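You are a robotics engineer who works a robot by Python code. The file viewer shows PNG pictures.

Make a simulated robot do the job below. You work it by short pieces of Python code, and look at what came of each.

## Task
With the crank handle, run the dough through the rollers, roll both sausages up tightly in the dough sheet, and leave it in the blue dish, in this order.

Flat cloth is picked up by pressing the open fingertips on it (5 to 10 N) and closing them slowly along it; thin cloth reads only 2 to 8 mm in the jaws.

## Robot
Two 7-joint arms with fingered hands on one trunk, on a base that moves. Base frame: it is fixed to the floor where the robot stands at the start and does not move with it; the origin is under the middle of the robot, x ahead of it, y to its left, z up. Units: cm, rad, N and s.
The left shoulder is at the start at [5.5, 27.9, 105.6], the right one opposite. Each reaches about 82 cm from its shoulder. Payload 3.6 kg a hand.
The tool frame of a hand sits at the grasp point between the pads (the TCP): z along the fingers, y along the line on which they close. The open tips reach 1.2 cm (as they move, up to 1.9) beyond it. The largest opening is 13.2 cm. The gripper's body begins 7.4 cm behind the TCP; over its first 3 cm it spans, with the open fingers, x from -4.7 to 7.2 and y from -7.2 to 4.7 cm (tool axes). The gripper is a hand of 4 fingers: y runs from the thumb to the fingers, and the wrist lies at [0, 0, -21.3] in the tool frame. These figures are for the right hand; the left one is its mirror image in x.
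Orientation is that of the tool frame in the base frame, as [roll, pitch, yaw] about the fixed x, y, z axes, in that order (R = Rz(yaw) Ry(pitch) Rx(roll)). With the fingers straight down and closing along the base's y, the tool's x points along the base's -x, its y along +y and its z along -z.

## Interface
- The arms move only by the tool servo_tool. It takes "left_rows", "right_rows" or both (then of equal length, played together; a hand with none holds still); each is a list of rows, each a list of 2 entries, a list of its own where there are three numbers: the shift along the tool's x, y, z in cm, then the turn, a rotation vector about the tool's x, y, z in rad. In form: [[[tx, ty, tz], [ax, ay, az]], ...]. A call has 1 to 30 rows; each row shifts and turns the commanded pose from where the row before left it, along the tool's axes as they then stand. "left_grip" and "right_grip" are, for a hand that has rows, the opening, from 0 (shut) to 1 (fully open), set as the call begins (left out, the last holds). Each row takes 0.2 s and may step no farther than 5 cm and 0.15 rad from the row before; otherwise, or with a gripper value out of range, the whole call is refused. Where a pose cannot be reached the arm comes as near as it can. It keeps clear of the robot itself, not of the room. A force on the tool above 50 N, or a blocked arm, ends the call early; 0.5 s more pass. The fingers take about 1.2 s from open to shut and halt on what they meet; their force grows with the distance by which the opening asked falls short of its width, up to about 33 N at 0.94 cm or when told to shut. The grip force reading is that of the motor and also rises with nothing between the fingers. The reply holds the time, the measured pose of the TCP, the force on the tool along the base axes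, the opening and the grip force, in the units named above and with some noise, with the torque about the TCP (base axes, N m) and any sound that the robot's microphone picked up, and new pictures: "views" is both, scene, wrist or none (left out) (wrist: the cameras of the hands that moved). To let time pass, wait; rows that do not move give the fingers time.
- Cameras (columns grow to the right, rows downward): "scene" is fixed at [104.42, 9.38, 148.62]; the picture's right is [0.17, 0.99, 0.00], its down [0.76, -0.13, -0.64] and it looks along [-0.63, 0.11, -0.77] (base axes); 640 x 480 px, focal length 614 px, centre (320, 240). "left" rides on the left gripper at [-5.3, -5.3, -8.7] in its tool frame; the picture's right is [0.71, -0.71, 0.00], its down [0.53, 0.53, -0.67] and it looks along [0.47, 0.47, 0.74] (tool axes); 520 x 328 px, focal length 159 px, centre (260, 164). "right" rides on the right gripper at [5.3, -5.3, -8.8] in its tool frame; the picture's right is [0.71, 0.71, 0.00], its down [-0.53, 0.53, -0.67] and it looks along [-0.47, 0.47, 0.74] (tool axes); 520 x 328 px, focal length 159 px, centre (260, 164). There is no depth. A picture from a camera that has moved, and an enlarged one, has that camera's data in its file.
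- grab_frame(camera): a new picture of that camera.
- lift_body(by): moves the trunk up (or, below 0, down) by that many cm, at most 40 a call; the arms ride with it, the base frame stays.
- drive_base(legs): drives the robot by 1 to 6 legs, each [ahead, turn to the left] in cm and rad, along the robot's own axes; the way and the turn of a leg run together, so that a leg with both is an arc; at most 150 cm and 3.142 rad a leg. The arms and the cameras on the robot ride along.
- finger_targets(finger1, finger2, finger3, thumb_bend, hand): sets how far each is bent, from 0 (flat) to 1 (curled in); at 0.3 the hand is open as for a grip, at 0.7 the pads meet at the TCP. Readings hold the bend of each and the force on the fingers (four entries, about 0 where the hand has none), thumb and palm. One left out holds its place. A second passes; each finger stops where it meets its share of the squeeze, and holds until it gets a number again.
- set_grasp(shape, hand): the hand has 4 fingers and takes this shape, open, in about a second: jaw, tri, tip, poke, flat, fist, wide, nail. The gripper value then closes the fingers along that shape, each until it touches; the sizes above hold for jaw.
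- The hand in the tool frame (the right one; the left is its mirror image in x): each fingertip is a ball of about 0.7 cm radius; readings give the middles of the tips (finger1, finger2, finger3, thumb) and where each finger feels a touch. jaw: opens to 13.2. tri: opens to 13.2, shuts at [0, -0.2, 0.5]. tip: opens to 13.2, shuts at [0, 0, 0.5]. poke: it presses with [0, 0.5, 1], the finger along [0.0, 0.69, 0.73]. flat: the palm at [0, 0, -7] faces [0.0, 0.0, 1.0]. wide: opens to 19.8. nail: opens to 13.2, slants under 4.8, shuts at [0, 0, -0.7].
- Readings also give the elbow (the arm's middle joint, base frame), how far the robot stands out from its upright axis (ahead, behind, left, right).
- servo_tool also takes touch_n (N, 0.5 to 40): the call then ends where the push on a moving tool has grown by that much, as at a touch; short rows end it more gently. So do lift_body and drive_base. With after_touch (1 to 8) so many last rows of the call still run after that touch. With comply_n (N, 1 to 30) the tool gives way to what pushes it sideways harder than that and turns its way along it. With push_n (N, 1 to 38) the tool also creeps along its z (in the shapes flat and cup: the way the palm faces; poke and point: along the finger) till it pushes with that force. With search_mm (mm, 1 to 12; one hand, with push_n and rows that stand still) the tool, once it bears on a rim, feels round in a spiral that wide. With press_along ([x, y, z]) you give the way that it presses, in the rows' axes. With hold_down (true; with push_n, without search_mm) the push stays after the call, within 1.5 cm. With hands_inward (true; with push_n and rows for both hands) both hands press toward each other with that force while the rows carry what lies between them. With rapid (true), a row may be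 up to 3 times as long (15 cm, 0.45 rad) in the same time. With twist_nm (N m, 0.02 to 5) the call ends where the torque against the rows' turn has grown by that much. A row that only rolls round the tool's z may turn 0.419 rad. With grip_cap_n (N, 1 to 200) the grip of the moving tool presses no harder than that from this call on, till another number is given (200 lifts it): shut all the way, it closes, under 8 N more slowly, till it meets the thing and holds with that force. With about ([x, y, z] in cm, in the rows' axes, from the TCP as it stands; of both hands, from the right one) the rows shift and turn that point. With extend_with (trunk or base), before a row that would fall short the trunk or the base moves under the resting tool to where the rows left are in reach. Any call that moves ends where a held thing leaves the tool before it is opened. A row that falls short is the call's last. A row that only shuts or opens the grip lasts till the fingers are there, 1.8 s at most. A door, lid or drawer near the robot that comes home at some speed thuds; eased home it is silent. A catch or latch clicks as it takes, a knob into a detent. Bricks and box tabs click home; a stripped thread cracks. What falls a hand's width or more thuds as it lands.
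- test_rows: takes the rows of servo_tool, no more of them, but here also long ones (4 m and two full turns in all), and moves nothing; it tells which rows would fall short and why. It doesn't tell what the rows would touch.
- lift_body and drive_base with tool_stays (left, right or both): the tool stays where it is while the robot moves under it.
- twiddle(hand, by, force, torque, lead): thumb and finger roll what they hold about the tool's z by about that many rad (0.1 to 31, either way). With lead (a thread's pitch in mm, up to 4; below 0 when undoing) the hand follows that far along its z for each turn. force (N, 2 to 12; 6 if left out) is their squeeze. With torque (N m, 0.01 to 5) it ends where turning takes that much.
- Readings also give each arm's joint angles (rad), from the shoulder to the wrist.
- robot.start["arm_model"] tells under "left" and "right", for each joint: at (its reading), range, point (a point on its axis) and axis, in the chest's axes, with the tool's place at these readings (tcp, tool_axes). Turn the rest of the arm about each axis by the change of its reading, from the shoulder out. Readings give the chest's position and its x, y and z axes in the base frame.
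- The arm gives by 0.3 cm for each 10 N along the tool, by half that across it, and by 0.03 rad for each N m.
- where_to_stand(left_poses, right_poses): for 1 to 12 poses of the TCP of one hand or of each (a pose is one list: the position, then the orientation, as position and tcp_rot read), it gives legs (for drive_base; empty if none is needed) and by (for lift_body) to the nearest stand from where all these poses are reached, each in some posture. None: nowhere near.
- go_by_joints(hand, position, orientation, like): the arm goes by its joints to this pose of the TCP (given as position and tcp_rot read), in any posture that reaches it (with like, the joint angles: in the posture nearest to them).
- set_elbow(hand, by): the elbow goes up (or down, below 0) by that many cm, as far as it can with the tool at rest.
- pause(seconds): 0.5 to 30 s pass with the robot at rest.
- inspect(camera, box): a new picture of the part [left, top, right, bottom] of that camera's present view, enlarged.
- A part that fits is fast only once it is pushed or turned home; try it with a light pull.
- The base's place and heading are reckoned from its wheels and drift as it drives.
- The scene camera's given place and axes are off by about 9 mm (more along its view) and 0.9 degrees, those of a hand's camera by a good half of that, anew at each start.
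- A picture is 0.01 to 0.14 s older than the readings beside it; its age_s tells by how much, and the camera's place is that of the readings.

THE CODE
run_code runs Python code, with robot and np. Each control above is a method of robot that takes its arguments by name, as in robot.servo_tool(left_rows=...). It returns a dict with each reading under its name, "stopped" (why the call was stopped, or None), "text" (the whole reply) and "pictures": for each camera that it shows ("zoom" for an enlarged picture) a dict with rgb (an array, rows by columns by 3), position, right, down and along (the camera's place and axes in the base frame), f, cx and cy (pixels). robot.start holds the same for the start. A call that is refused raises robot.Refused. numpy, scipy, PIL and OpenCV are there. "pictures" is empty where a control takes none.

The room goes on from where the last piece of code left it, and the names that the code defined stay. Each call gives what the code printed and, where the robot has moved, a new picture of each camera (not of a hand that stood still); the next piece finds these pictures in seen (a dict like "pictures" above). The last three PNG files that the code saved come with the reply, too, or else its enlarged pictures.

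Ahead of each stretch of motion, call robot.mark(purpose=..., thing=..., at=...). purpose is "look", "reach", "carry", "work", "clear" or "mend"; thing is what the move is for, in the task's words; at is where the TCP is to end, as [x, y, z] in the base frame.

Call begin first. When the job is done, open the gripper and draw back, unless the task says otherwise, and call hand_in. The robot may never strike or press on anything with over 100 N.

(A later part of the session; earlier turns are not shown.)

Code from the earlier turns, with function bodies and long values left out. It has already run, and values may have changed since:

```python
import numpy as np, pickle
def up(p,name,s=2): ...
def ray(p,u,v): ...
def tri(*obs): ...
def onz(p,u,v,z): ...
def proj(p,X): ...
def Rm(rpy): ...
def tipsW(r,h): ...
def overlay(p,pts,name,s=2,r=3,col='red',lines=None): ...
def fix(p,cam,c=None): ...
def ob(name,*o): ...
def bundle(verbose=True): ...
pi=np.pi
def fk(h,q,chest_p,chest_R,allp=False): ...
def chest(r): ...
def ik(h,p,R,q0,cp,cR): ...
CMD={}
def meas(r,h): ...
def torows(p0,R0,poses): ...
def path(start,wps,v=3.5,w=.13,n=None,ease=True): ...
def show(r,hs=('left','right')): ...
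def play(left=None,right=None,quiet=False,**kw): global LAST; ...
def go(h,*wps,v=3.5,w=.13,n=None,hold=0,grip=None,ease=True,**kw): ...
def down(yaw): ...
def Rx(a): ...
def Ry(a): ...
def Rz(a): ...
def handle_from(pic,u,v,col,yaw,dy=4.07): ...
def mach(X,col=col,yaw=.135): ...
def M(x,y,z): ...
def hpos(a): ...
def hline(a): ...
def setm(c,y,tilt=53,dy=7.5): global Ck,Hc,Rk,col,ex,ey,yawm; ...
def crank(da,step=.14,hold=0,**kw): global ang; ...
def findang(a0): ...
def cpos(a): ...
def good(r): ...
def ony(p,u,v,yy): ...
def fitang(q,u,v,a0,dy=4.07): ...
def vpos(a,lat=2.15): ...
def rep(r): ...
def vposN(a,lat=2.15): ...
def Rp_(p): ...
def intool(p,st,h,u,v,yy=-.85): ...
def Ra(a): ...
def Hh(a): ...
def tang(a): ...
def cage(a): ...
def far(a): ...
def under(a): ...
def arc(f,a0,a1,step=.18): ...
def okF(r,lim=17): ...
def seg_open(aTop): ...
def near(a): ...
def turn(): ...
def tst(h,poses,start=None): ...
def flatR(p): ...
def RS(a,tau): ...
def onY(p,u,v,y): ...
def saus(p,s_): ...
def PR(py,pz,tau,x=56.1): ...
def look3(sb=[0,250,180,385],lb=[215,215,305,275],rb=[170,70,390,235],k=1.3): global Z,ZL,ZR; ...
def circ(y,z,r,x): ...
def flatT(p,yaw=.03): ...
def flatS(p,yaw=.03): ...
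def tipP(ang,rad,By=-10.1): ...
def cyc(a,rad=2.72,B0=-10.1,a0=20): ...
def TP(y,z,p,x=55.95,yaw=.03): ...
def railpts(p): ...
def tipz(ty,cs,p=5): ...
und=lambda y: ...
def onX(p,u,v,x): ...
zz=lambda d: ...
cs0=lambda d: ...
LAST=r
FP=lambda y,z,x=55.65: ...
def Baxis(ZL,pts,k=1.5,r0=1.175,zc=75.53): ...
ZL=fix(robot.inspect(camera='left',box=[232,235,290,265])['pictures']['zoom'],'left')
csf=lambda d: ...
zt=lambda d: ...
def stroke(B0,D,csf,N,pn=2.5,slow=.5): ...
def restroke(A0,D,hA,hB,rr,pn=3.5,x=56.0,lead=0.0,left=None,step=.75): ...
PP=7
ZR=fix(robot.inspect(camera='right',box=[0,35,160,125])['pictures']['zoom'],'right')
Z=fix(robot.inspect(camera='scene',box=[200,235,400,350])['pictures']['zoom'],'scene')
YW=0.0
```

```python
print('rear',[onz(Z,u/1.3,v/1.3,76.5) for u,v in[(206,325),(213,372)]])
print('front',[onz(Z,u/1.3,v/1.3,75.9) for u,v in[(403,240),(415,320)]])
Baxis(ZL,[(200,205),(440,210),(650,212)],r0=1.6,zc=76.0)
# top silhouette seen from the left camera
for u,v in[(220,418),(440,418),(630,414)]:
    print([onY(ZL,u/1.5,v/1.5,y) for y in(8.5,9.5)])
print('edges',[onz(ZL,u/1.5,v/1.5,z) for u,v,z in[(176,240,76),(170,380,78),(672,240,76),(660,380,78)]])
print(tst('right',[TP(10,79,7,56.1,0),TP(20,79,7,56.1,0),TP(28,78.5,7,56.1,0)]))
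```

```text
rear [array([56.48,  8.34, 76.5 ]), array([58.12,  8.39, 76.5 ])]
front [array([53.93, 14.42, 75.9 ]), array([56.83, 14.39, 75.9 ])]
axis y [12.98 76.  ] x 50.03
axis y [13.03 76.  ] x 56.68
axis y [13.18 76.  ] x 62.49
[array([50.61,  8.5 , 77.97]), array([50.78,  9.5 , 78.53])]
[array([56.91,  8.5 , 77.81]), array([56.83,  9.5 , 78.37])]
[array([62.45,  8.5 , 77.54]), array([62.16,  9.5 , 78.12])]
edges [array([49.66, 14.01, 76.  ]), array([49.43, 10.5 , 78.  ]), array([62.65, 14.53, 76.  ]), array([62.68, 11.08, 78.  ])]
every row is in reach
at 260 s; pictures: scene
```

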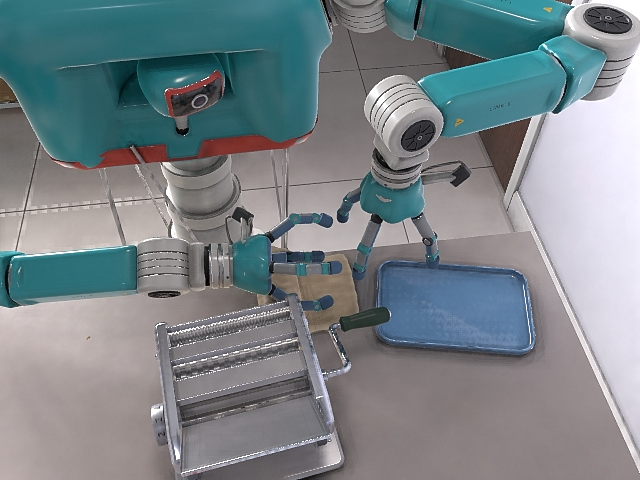

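```python
RR=flatS(PP,YW);dn=(RR.T@np.array([0,0,-1.])).round(4).tolist()
RL=down(-pi/4)
r=restroke(10.25,8.0,lambda d:np.interp(d,[0,2],[76.4,76.25]),lambda d:76.2,lambda d:np.interp(d,[0,3],[2.05,2.2]),pn=2.5,x=56.1,left=[((55.6,36,84.5),RL)],step=.7)
look3(sb=[260,235,430,350],lb=[195,140,325,225],rb=[0,10,280,200])
```

```text
t 262.3 stopped: None
  right [56.08, 10.29, 82.84] [1.741, -0.775, 3.016] F [0.3, -0.5, 0.5] T [0.02, -0.02, 0.01] w 9.2 gf 0.1 ff [0.0, 0.1, 0.0, 0.0, 0.0, 0.0]
   | left joints allow a turn about the tool's z of: [1.571, -4.363]
   | right joints allow a turn about the tool's z of: [4.014, -2.967]
[83.05 83.09 83.12 83.15 83.19 83.21 83.2  83.17 83.13 83.1  83.14 83.18
 83.21 83.18 83.13 83.07 83.01 82.96 82.9  82.84 82.79 82.73 82.7 ]
t 267.2 stopped: None
  right [56.06, 26.3, 81.16] [1.745, -0.775, 3.017] F [-0.8, 0.0, 0.5] T [-0.03, 0.0, 0.02] w 9.22 gf 0.0 ff [0.1, 0.0, 0.0, 0.0, 0.1, 0.0]
   | right joints allow a turn about the tool's z of: [1.745, -6.283]
[[52.39 27.29 84.78]
 [59.68 27.25 84.75]
 [59.8  26.32 77.37]
 [52.28 26.46 77.31]]
at 267 s; pictures: scene, right, left, a.png, b.png, c.png
```

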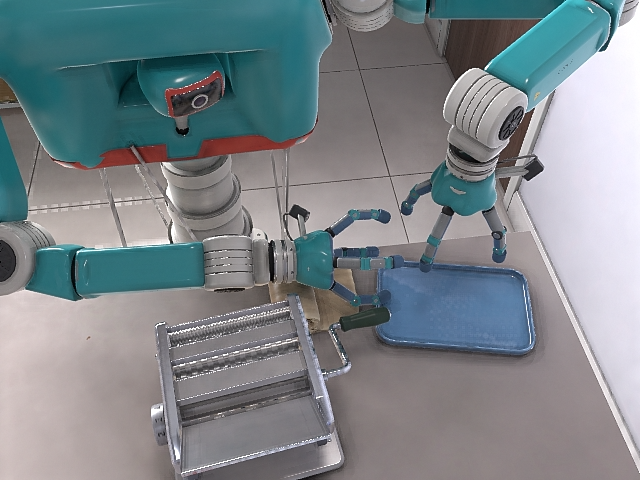

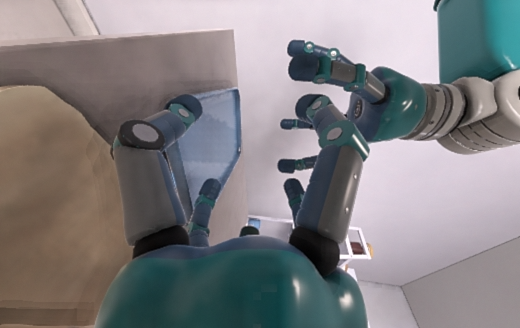

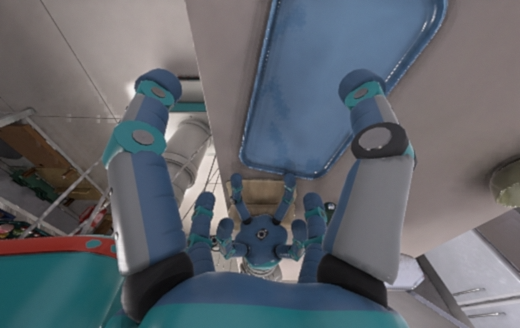

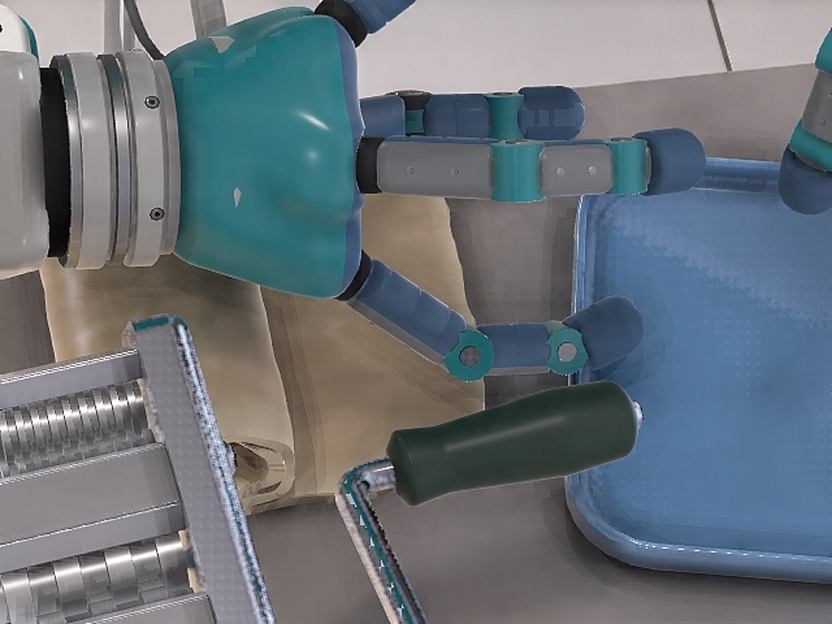

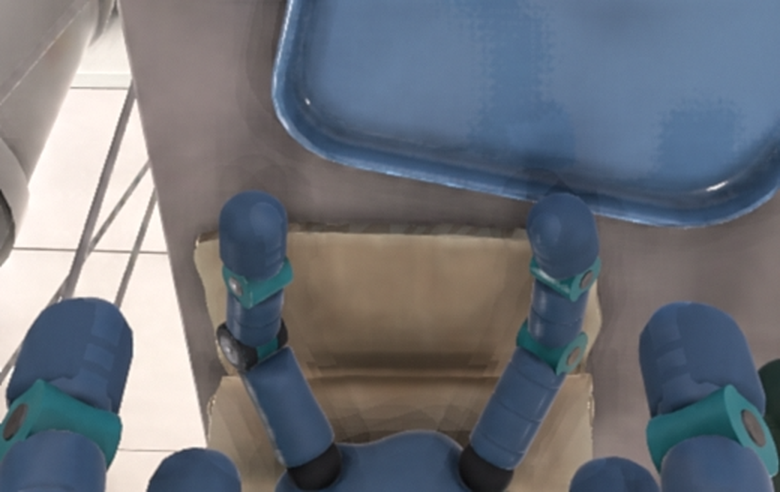

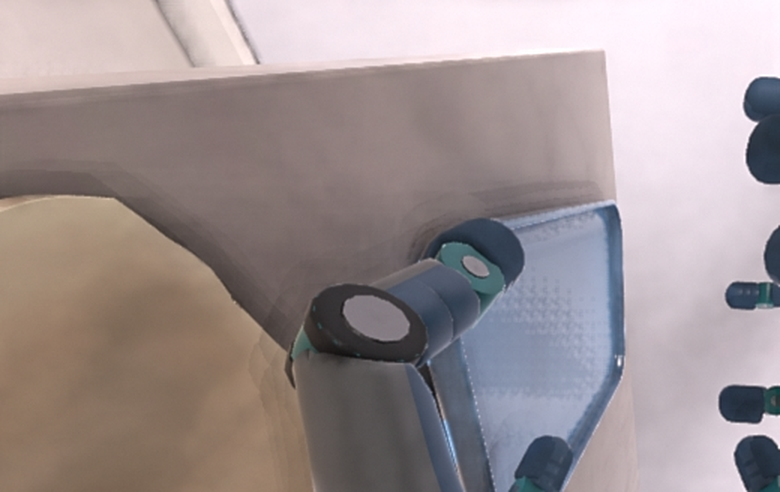

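```python
rear=[onz(Z,u/1.3,v/1.3,76.3) for u,v in[(42,290),(54,355)]];front=[onz(Z,u/1.3,v/1.3,76.0) for u,v in[(263,295),(280,380),(292,450)]]
print(rear,front,[onz(Z,u/1.3,v/1.3,74.35) for u,v in[(447,205),(482,390)]])
A0=np.mean([p[1] for p in rear])+1.95;print('A',A0)
r=restroke(A0,3.2,lambda d:76.25,lambda d:76.2,lambda d:2.1,pn=4.5,x=56.1,lead=1.0,step=.6)
look3(sb=[260,235,430,350],lb=[195,140,325,225],rb=[0,10,280,200])
```

```text
[array([55.36, 10.07, 76.3 ]), array([57.68, 10.18, 76.3 ])] [array([56.33, 16.48, 76.  ]), array([59.34, 16.53, 76.  ]), array([61.71, 16.51, 76.  ])] [array([52.77, 22.73, 74.35]), array([59.54, 22.5 , 74.35])]
A 12.075
t 269.7 stopped: None
  right [56.25, 12.93, 82.92] [1.741, -0.781, 3.027] F [0.1, -0.1, -0.7] T [0.0, -0.02, -0.02] w 9.22 gf 0.2 ff [0.0, 0.1, 0.0, 0.1, 0.0, 0.0]
   | right joints allow a turn about the tool's z of: [2.967, -6.283]
[83.07 83.11 83.15 83.17 83.15 83.1  83.05 83.01 83.03 83.07 83.09]
t 272.4 stopped: None
  right [56.08, 19.29, 82.38] [1.741, -0.78, 3.024] F [-2.6, -1.1, 4.2] T [-0.17, 0.1, -0.1] w 9.21 gf 0.1 ff [0.0, 0.1, 0.0, 0.0, 0.1, 0.0]
   | right joints allow a turn about the tool's z of: [2.967, -6.283]
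[[52.42 20.25 86.02]
 [59.71 20.25 85.95]
 [59.8  19.34 78.57]
 [52.28 19.45 78.55]]
at 272 s; pictures: scene, right, a.png, b.png, c.png
```

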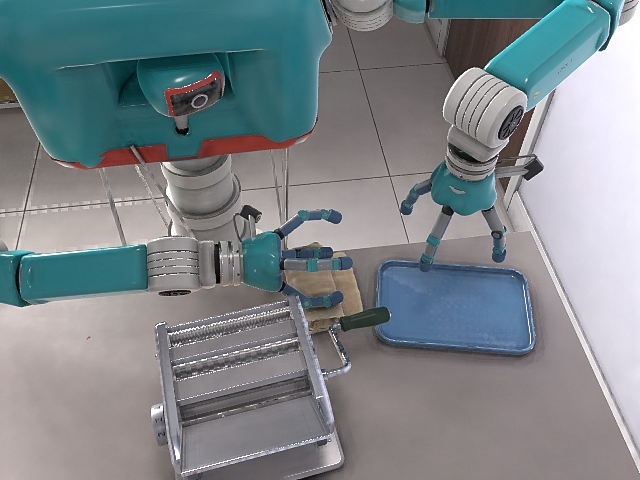

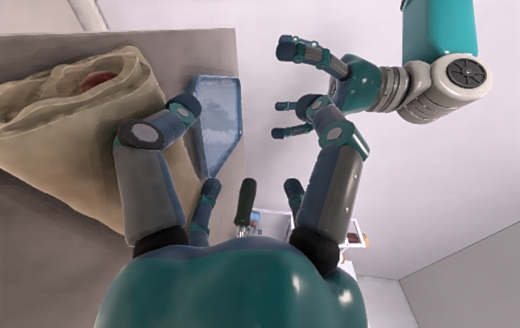

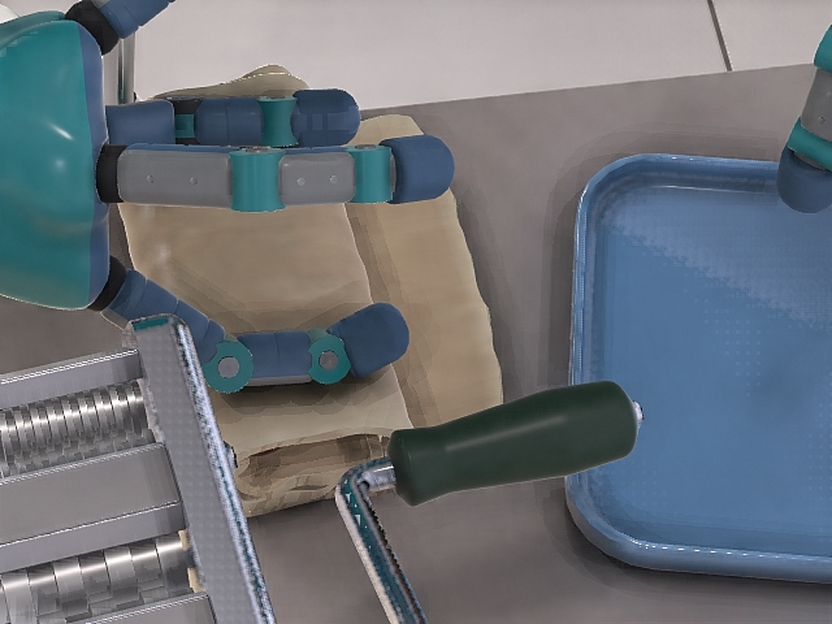

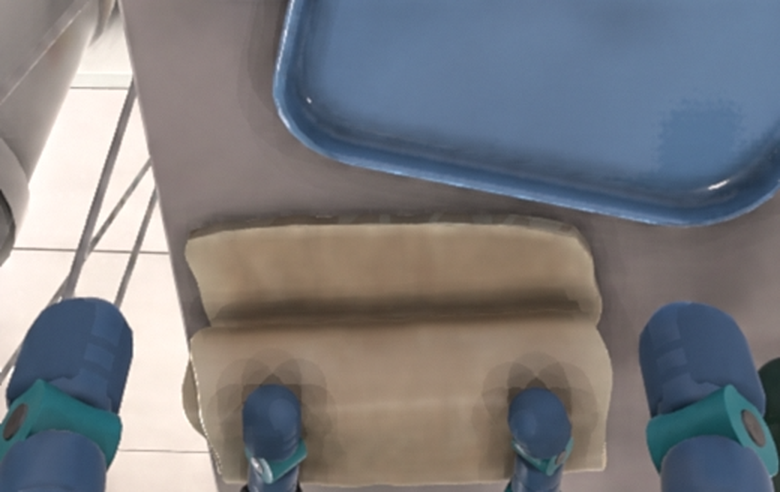

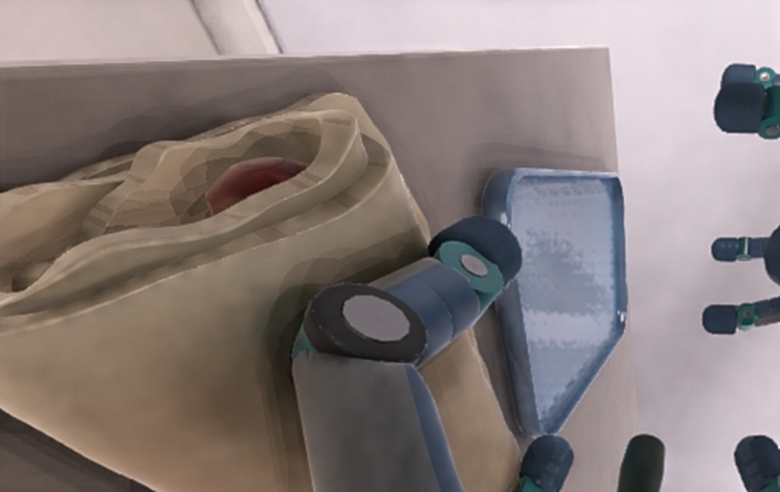

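```python
rear=[onz(Z,u/1.3,v/1.3,76.3) for u,v in[(123,220),(135,270)]];front=[onz(Z,u/1.3,v/1.3,76.0) for u,v in[(347,210),(366,290),(405,410)]]
print(rear,front,[onz(Z,u/1.3,v/1.3,74.35) for u,v in[(458,215),(490,320),(502,400)]])
r=stroke(15.2,3.7,lambda d:[(15.2+d,76.25,2.1),(17.6+d,76.2,2.1)],13,4.5)
look3(sb=[260,235,430,350],lb=[195,140,325,225],rb=[0,10,280,200])
```

```text
[array([53.22, 12.72, 76.3 ]), array([55.08, 12.86, 76.3 ])] [array([53.67, 19.44, 76.  ]), array([56.63, 19.51, 76.  ]), array([60.89, 19.91, 76.  ])] [array([53.2 , 23.  , 74.35]), array([57.15, 23.21, 74.35]), array([59.97, 23.01, 74.35])]
[82.39 82.39 82.36 82.31 82.26 82.21 82.17 82.12 82.07 82.02 81.98 81.93
 81.9 ]
t 275.4 stopped: None
  right [56.19, 26.74, 82.03] [1.745, -0.781, 3.021] F [-0.7, -0.6, 3.8] T [-0.28, 0.07, -0.07] w 9.21 gf 0.1 ff [0.0, 0.0, 0.0, 0.0, 0.0, 0.0]
   | right joints allow a turn about the tool's z of: [1.396, -6.283]
[[52.54 27.72 85.67]
 [59.83 27.71 85.6 ]
 [59.9  26.78 78.22]
 [52.43 26.8  78.3 ]]
at 275 s; pictures: scene, right, a.png, b.png, c.png
```

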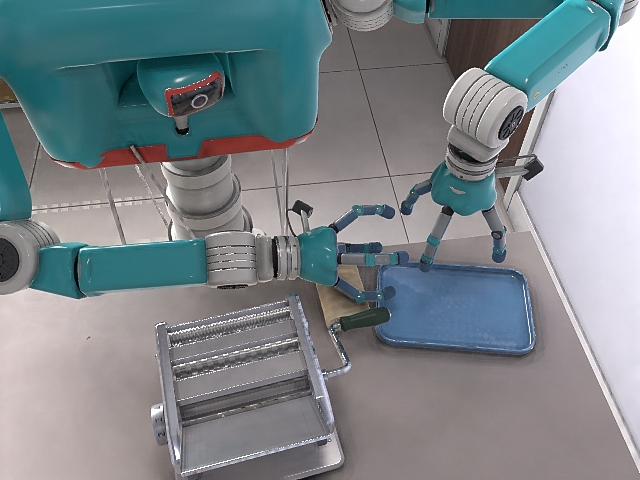

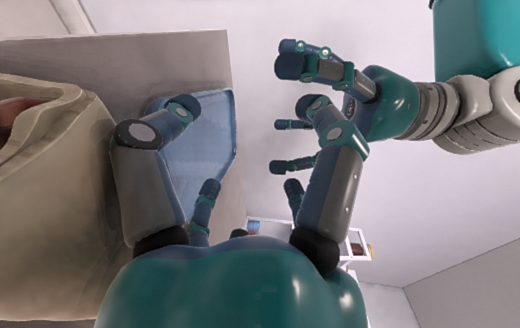

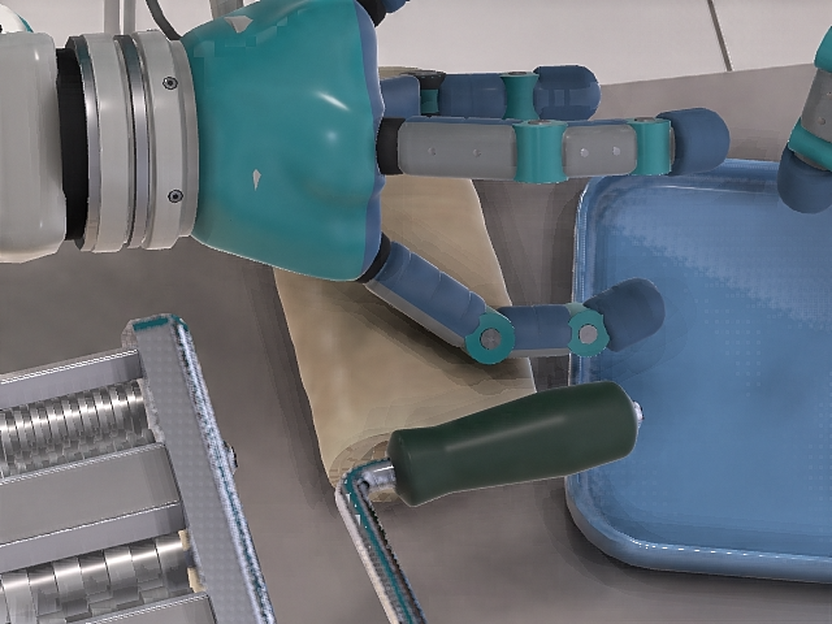

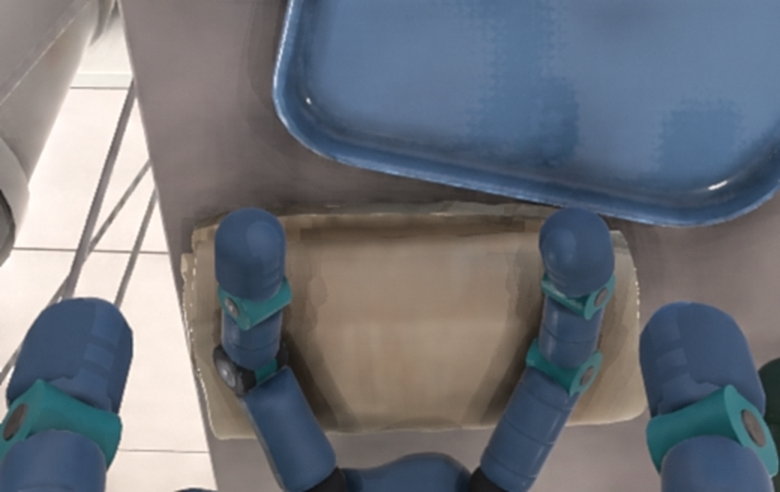

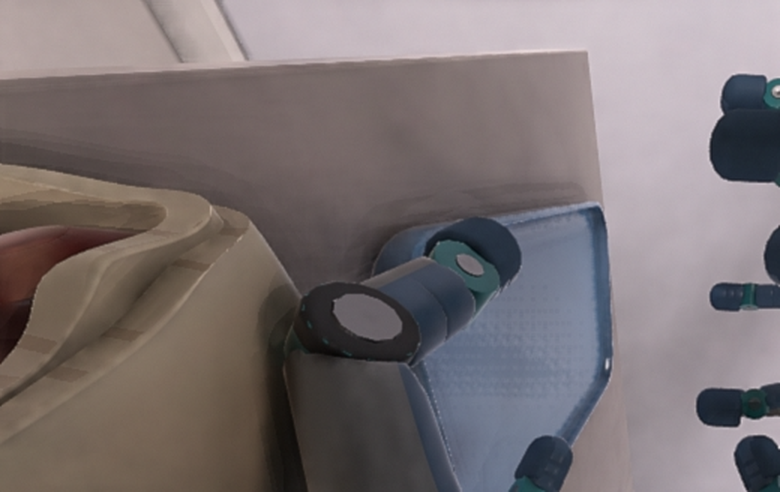

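```python
rear=[onz(Z,u/1.3,v/1.3,76.3) for u,v in[(275,275),(300,370),(327,465)]];front=[onz(Z,u/1.3,v/1.3,76.0) for u,v in[(472,185),(508,295),(536,385)]]
print(rear,front)
CMD['right']=meas(LAST,'right');p0=CMD['right'][0]
wr=[(p0+[0,-.2,2.2],RR),((55,14,86),flatS(12,0)),((52,-4,88),flatS(20,0)),((50,-16,89),flatS(28,0))]
print(tst('right',wr))
RG=down(-pi/4+.07)
robot.mark(purpose='reach',thing='dough roll',at=[56.0,20.2,76.7])
pr=path(CMD['right'],wr,v=3.6);pl=[CMD['left']]*4+path(CMD['left'],[((55.8,24,84),RG),((55.9,20.4,81.5),RG)],n=len(pr)-4)
print(len(pr),min(l_[0][1]-r_[0][1] for l_,r_ in zip(pl,pr)))
r=play(left=pl,right=pr,views='both');print(tipsW(r,'left').round(2))
P=r['pictures'];S=fix(P['scene'],'scene');L=fix(P['left'],'left')
Z=fix(robot.inspect(camera='scene',box=[280,235,430,350])['pictures']['zoom'],'scene');up(Z,'a.png',1.3);up(L,'b.png',2)
```

```text
[array([55.89, 16.91, 76.3 ]), array([59.28, 17.12, 76.3 ]), array([62.52, 17.38, 76.3 ])] [array([53.33, 23.33, 76.  ]), array([57.44, 23.61, 76.  ]), array([60.64, 23.78, 76.  ])]
every row is in reach
15 9.366693120334492
t 279.0 stopped: None
  left [56.0, 20.3, 81.61] [3.14, 0.0, -0.718] F [0.2, -0.6, 0.2] T [0.01, -0.01, 0.01] w 12.43 gf 0.0 ff [0.1, 0.0, 0.1, 0.0, 0.0, 0.0]
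  right [49.84, -16.14, 88.85] [2.202, -0.67, 2.709] F [-0.1, 0.2, 0.1] T [0.0, 0.05, 0.04] w 9.22 gf 0.1 ff [0.1, 0.1, 0.0, 0.1, 0.0, 0.0]
   | left joints allow a turn about the tool's z of: [2.094, -3.84]
   | right joints allow a turn about the tool's z of: [3.491, -3.142]
[[50.79 24.84 81.09]
 [51.49 15.06 81.13]
 [61.18 15.77 81.08]
 [60.65 25.58 81.15]]
at 279 s; pictures: scene, right, left, a.png, b.png
```

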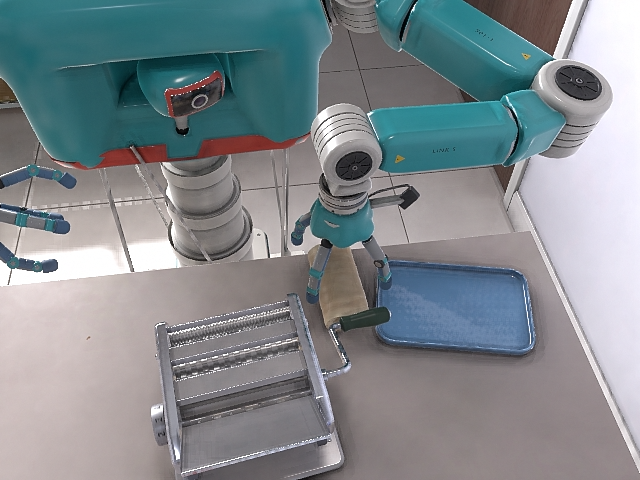

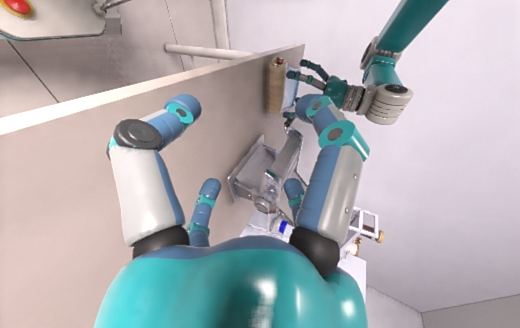

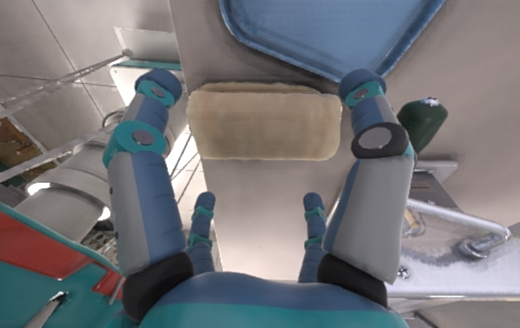

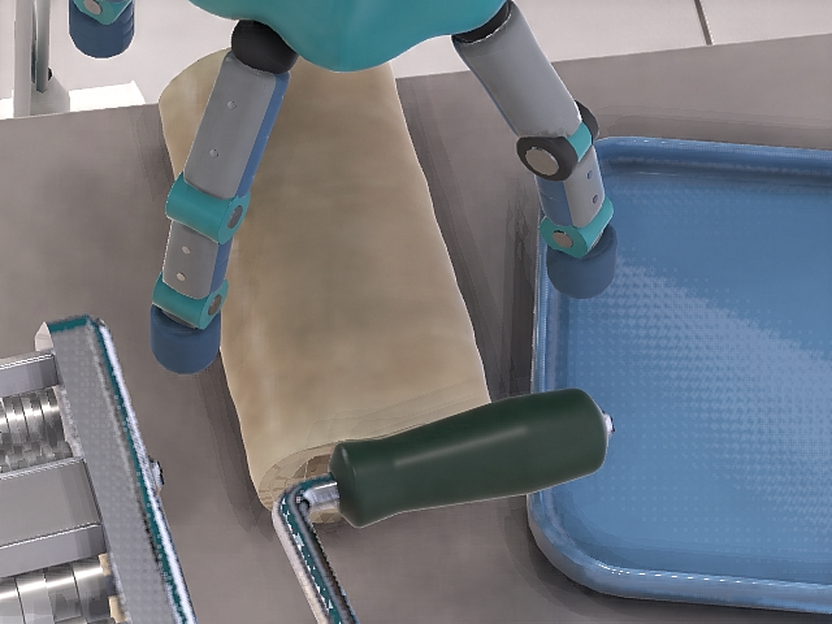

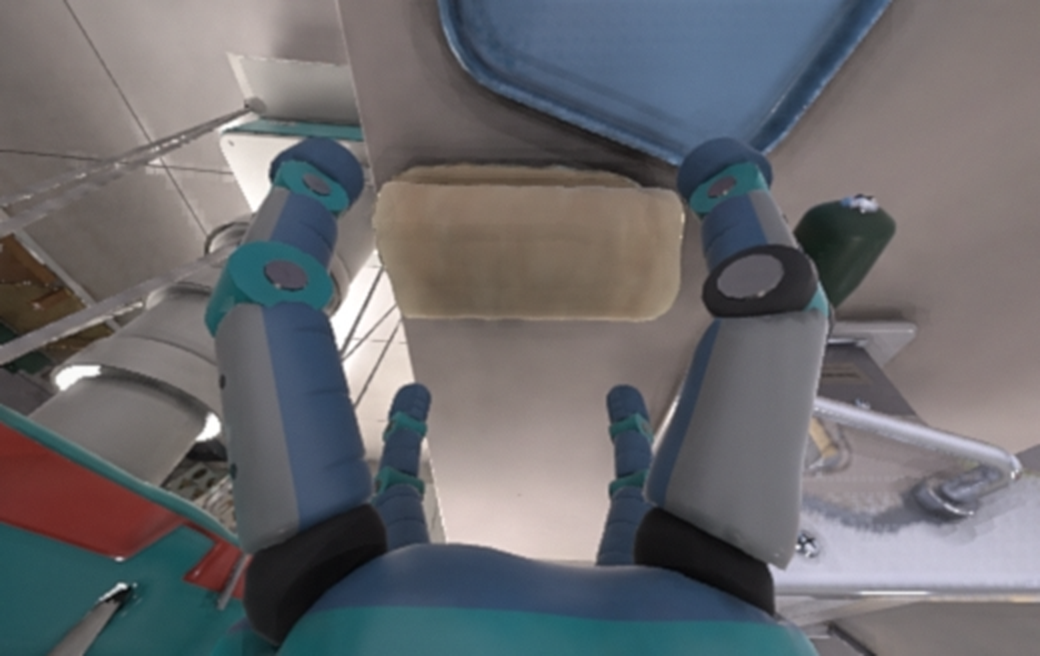

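```python
print('rear',[onz(Z,u/1.3,v/1.3,76.2) for u,v in[(160,110),(222,365),(253,480)]])
print('front',[onz(Z,u/1.3,v/1.3,75.9) for u,v in[(392,70),(440,230),(488,395)]])
print('ends',[onz(L,u/2,v/2,z) for u,v,z in[(378,230,77),(390,280,78),(682,230,77),(678,280,78)]])
print('tail',[onz(L,u/2,v/2,74.35) for u,v in[(410,168),(540,167),(630,180)]])
Baxis(L,[(400,182),(530,186),(660,189)],k=2,r0=2.0,zc=76.1)
print('dish',[onz(Z,u/1.3,v/1.3,75.1) for u,v in[(533,260),(531,390),(530,520)]])
ZR=fix(robot.inspect(camera='right',box=[250,45,320,120])['pictures']['zoom'],'right');up(ZR,'c.png',2)
print(tst('left',[((56,20.3,76.7),RG),((56,20.3,82.5),RG),((55.5,30,83),down(-.1)),((55,37.5,82),down(np.radians(31))),((61.6,35.9,77.1),down(np.radians(31)))]))
```

```text
rear [array([50.29, 16.5 , 76.2 ]), array([58.83, 16.9 , 76.2 ]), array([62.38, 17.14, 76.2 ])]
front [array([49.66, 23.15, 75.9 ]), array([55.26, 23.41, 75.9 ]), array([60.61, 23.62, 75.9 ])]
ends [array([49.7 , 21.18, 77.  ]), array([50.14, 19.27, 78.  ]), array([62.9 , 22.13, 77.  ]), array([63.13, 20.23, 78.  ])]
tail [array([50.68, 23.04, 74.35]), array([56.66, 23.5 , 74.35]), array([60.94, 23.24, 74.35])]
axis y [20.86 76.1 ] x 50.16
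axis y [21.1 76.1] x 56.27
axis y [21.38 76.1 ] x 62.42
dish [array([56.07, 25.85, 75.1 ]), array([60.14, 24.92, 75.1 ]), array([63.98, 24.06, 75.1 ])]
every row is in reach
at 279 s; pictures: scene, c.png
```

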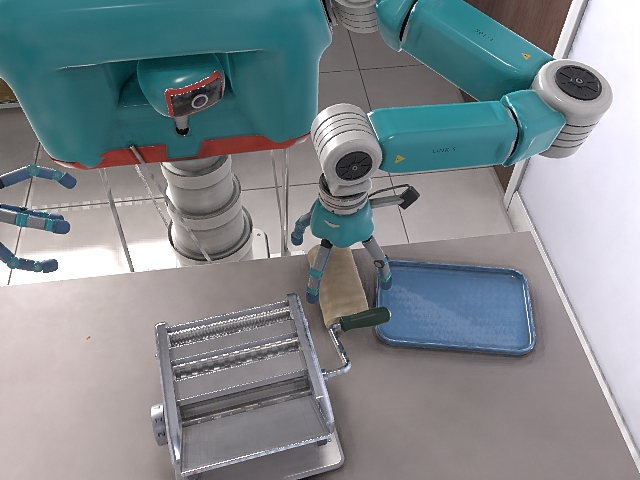

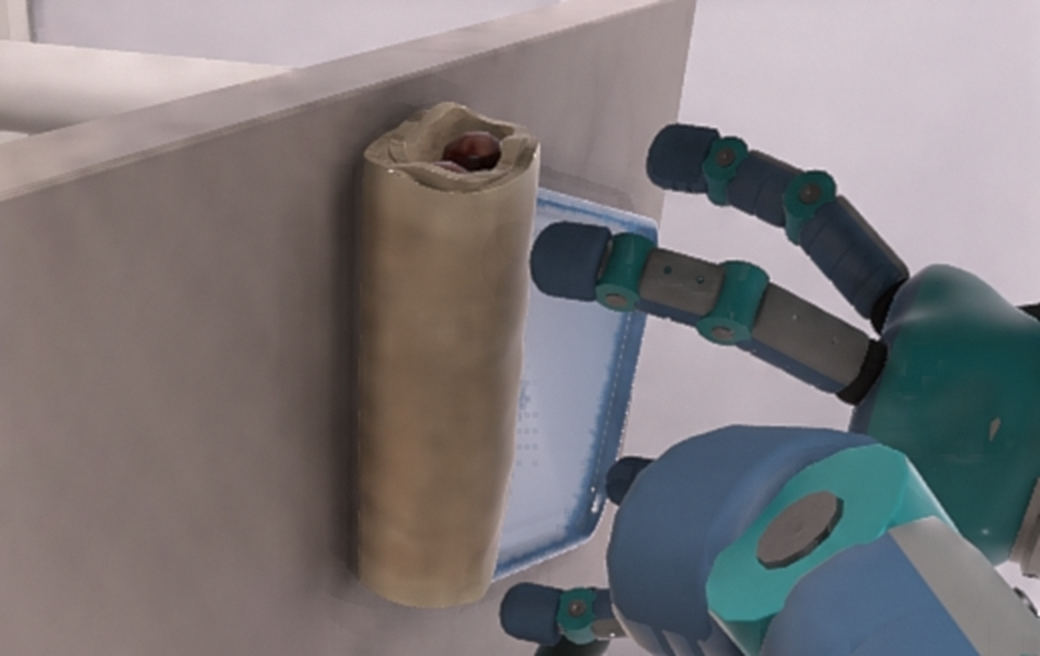

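```python
RG=down(-pi/4+.053)
r=go('left',((56.15,20.2,79),RG),((56.15,20.2,76.75),RG),v=1.3,touch_n=6,quiet=True);show(r,['left']);print(tipsW(r,'left').round(2))
if not r['stopped']:
    r=play(left=[CMD['left']],left_grip=0,grip_cap_n=6,quiet=True);show(r,['left']);print(tipsW(r,'left').round(2))
    if min(r['left_finger forces'][i] for i in (0,1,2,4))<1.5:
        r=play(left=[CMD['left']]*2,quiet=True);show(r,['left']);print(tipsW(r,'left').round(2))
    L=fix(robot.grab_frame(camera='left')['pictures']['left'],'left');up(L,'b.png',2)
    ZR=fix(robot.inspect(camera='right',box=[245,40,330,125])['pictures']['zoom'],'right');up(ZR,'c.png',2)
```

```text
t 281.3 stopped: None
  left [56.23, 20.08, 76.81] [3.138, 0.001, -0.732] F [0.0, 0.2, -0.4] T [0.01, 0.0, 0.01] w 12.43 gf 0.1 ff [0.0, 0.0, 0.0, 0.0, 0.0, 0.1]
   | left joints allow a turn about the tool's z of: [2.094, -4.014]
[[51.08 24.69 76.3 ]
 [51.65 14.91 76.34]
 [61.35 15.48 76.27]
 [60.96 25.3  76.33]]
t 283.2 stopped: None
  left [56.24, 20.07, 76.83] [3.14, 0.001, -0.732] F [-0.6, -0.1, -0.5] T [0.01, -0.05, 0.01] w 8.96 gf 0.1 ff [0.0, 0.0, 0.0, 0.0, 0.0, 0.1]
   | left joints allow a turn about the tool's z of: [2.094, -4.014]
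[[52.36 23.56 76.42]
 [52.79 16.32 76.31]
 [59.88 16.69 76.34]
 [59.78 23.96 76.29]]
t 284.1 stopped: None
  left [56.22, 20.08, 76.84] [3.14, 0.001, -0.732] F [1.0, -0.5, -1.0] T [0.02, -0.02, 0.0] w 8.61 gf 6.3 ff [0.1, 0.0, 0.1, 0.0, 0.0, 0.0]
   | left joints allow a turn about the tool's z of: [2.094, -4.014]
[[52.46 23.47 76.35]
 [52.89 16.42 76.34]
 [59.75 16.88 76.36]
 [59.6  23.87 76.3 ]]
at 284 s; pictures: scene, left, b.png, c.png
```

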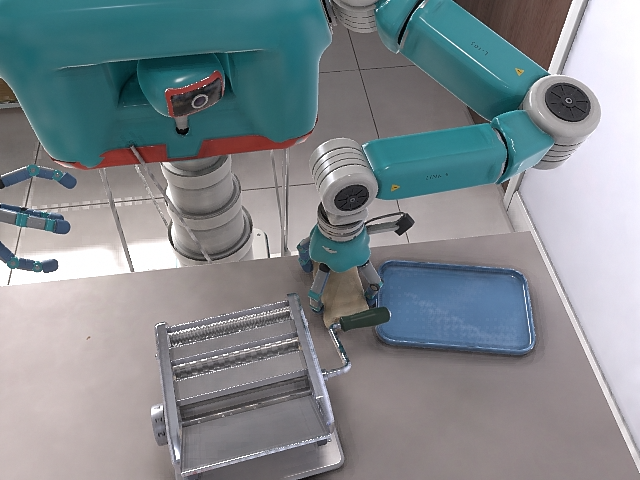

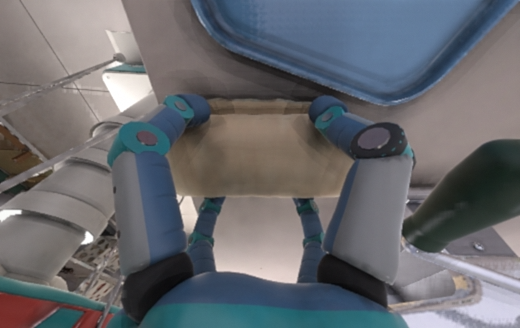

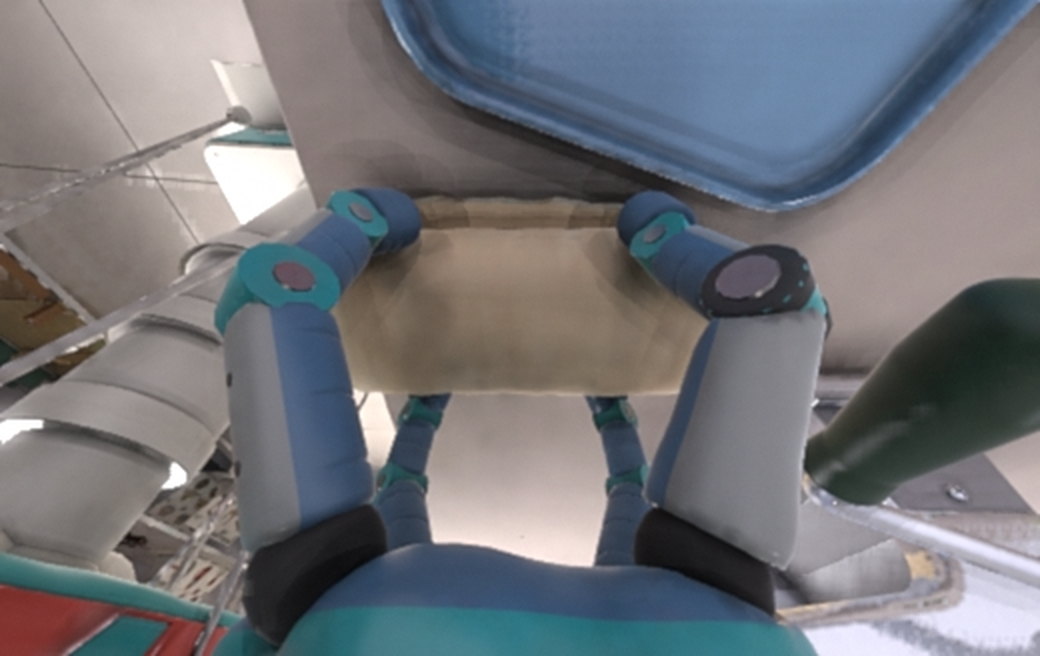

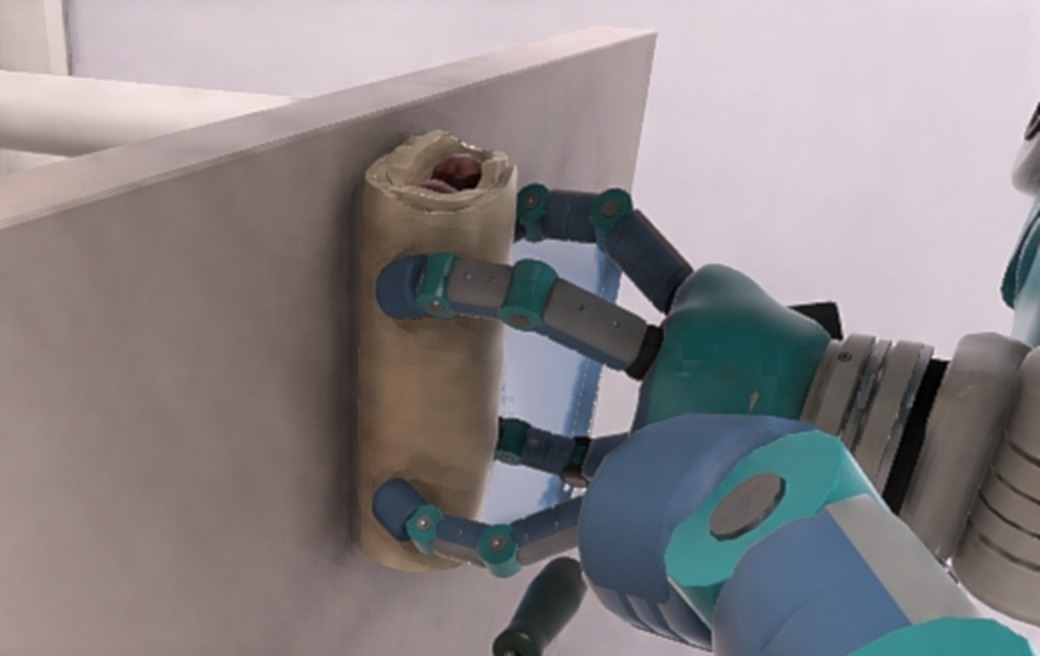

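```python
robot.mark(purpose='carry',thing='dough roll',at=[61.6,35.9,77.2])
r=go('left',((56.15,20.1,80.2),RG),v=.8,views='both');print(tipsW(r,'left').round(2))
L=fix(r['pictures']['left'],'left');up(L,'b.png',2)
ZR=fix(robot.inspect(camera='right',box=[250,40,335,125])['pictures']['zoom'],'right');up(ZR,'c.png',2.4)
Z=fix(robot.inspect(camera='scene',box=[280,225,430,340])['pictures']['zoom'],'scene');up(Z,'a.png',1.3)
```

```text
t 285.9 stopped: None
  left [56.02, 19.97, 80.27] [3.14, 0.001, -0.732] F [-0.2, 0.0, -3.6] T [0.02, -0.02, -0.03] w 8.32 gf 5.9 ff [0.1, 0.0, 0.0, 0.0, 0.1, 0.1]
   | left joints allow a turn about the tool's z of: [2.094, -3.84]
[[52.22 23.29 79.8 ]
 [52.82 16.43 79.73]
 [59.51 16.84 79.77]
 [59.35 23.65 79.76]]
at 286 s; pictures: scene, left, b.png, c.png, a.png
```

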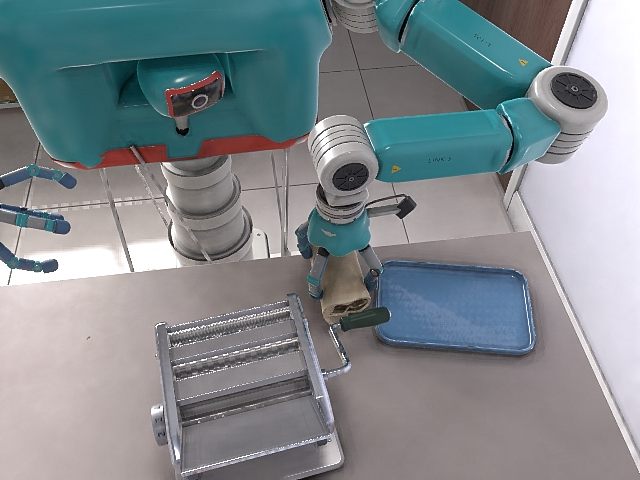

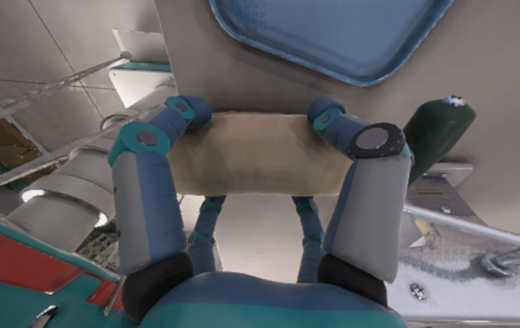

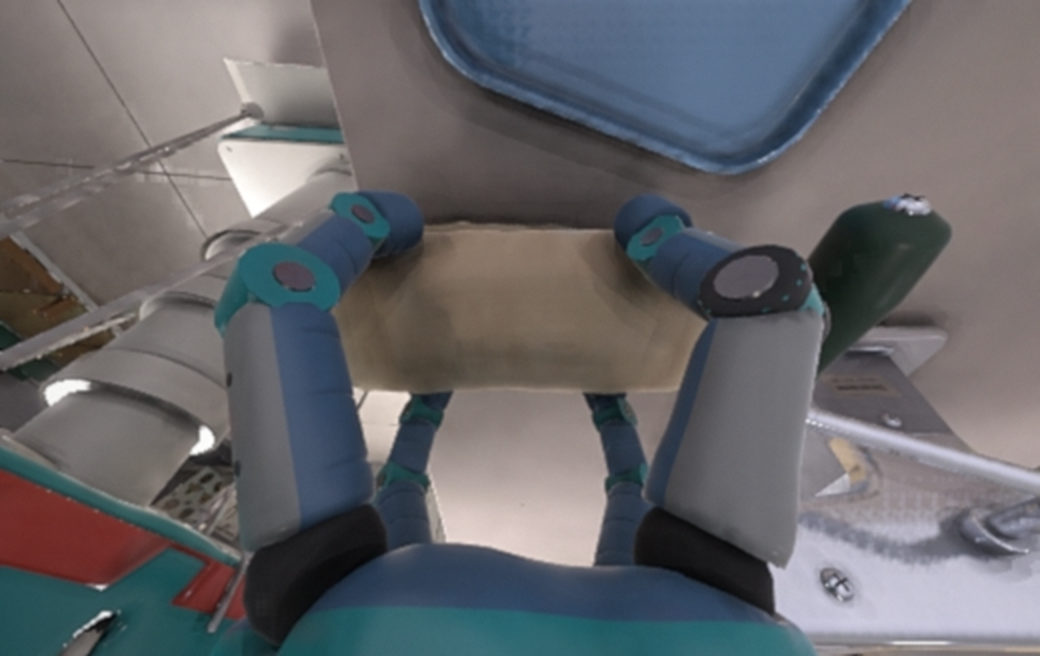

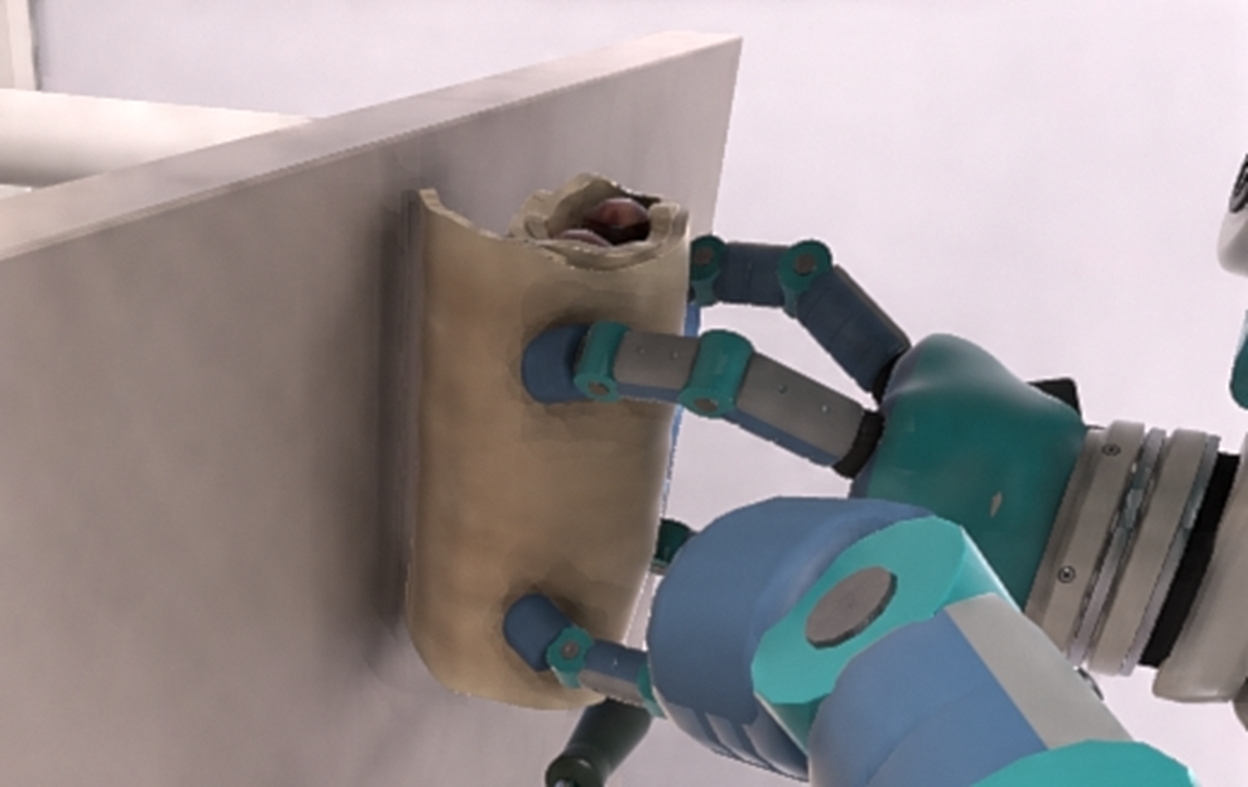

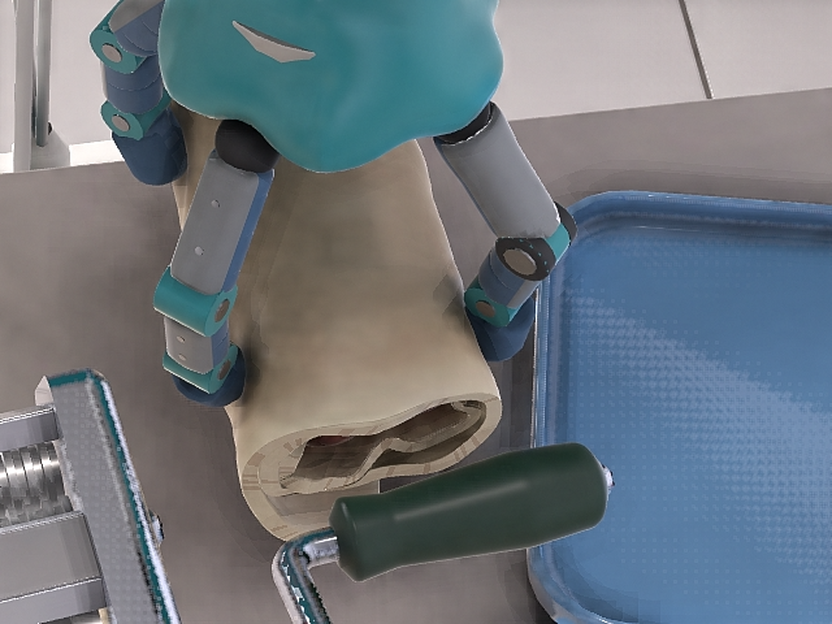

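```python
RD=down(np.radians(31));f_=np.array([np.cos(np.radians(166)),np.sin(np.radians(166)),0]);C=np.array([61.6,35.9,0])
DP=lambda o,z:(C+o*f_+[0,0,z],RD)
r=go('left',((55.95,20.4,83.3),RG),((55.9,28.5,83.6),down(-.15)),DP(4.3,82.9),v=1.6,w=.085,views='both')
L=fix(r['pictures']['left'],'left');up(L,'b.png',2)
ZR=fix(robot.inspect(camera='right',box=[260,45,335,125])['pictures']['zoom'],'right');up(ZR,'c.png',2.4)
Z=fix(robot.inspect(camera='scene',box=[365,215,555,365])['pictures']['zoom'],'scene');up(Z,'a.png',1.5)
```

```text
t 290.2 stopped: None
  left [57.45, 36.74, 83.09] [3.135, -0.001, 0.544] F [0.6, 0.1, -3.0] T [0.04, 0.03, -0.06] w 8.25 gf 6.1 ff [0.0, 0.0, 0.0, 0.0, 0.0, 0.1]
   | left joints allow a turn about the tool's z of: [2.793, -2.967]
at 291 s; pictures: scene, left, b.png, c.png, a.png
```

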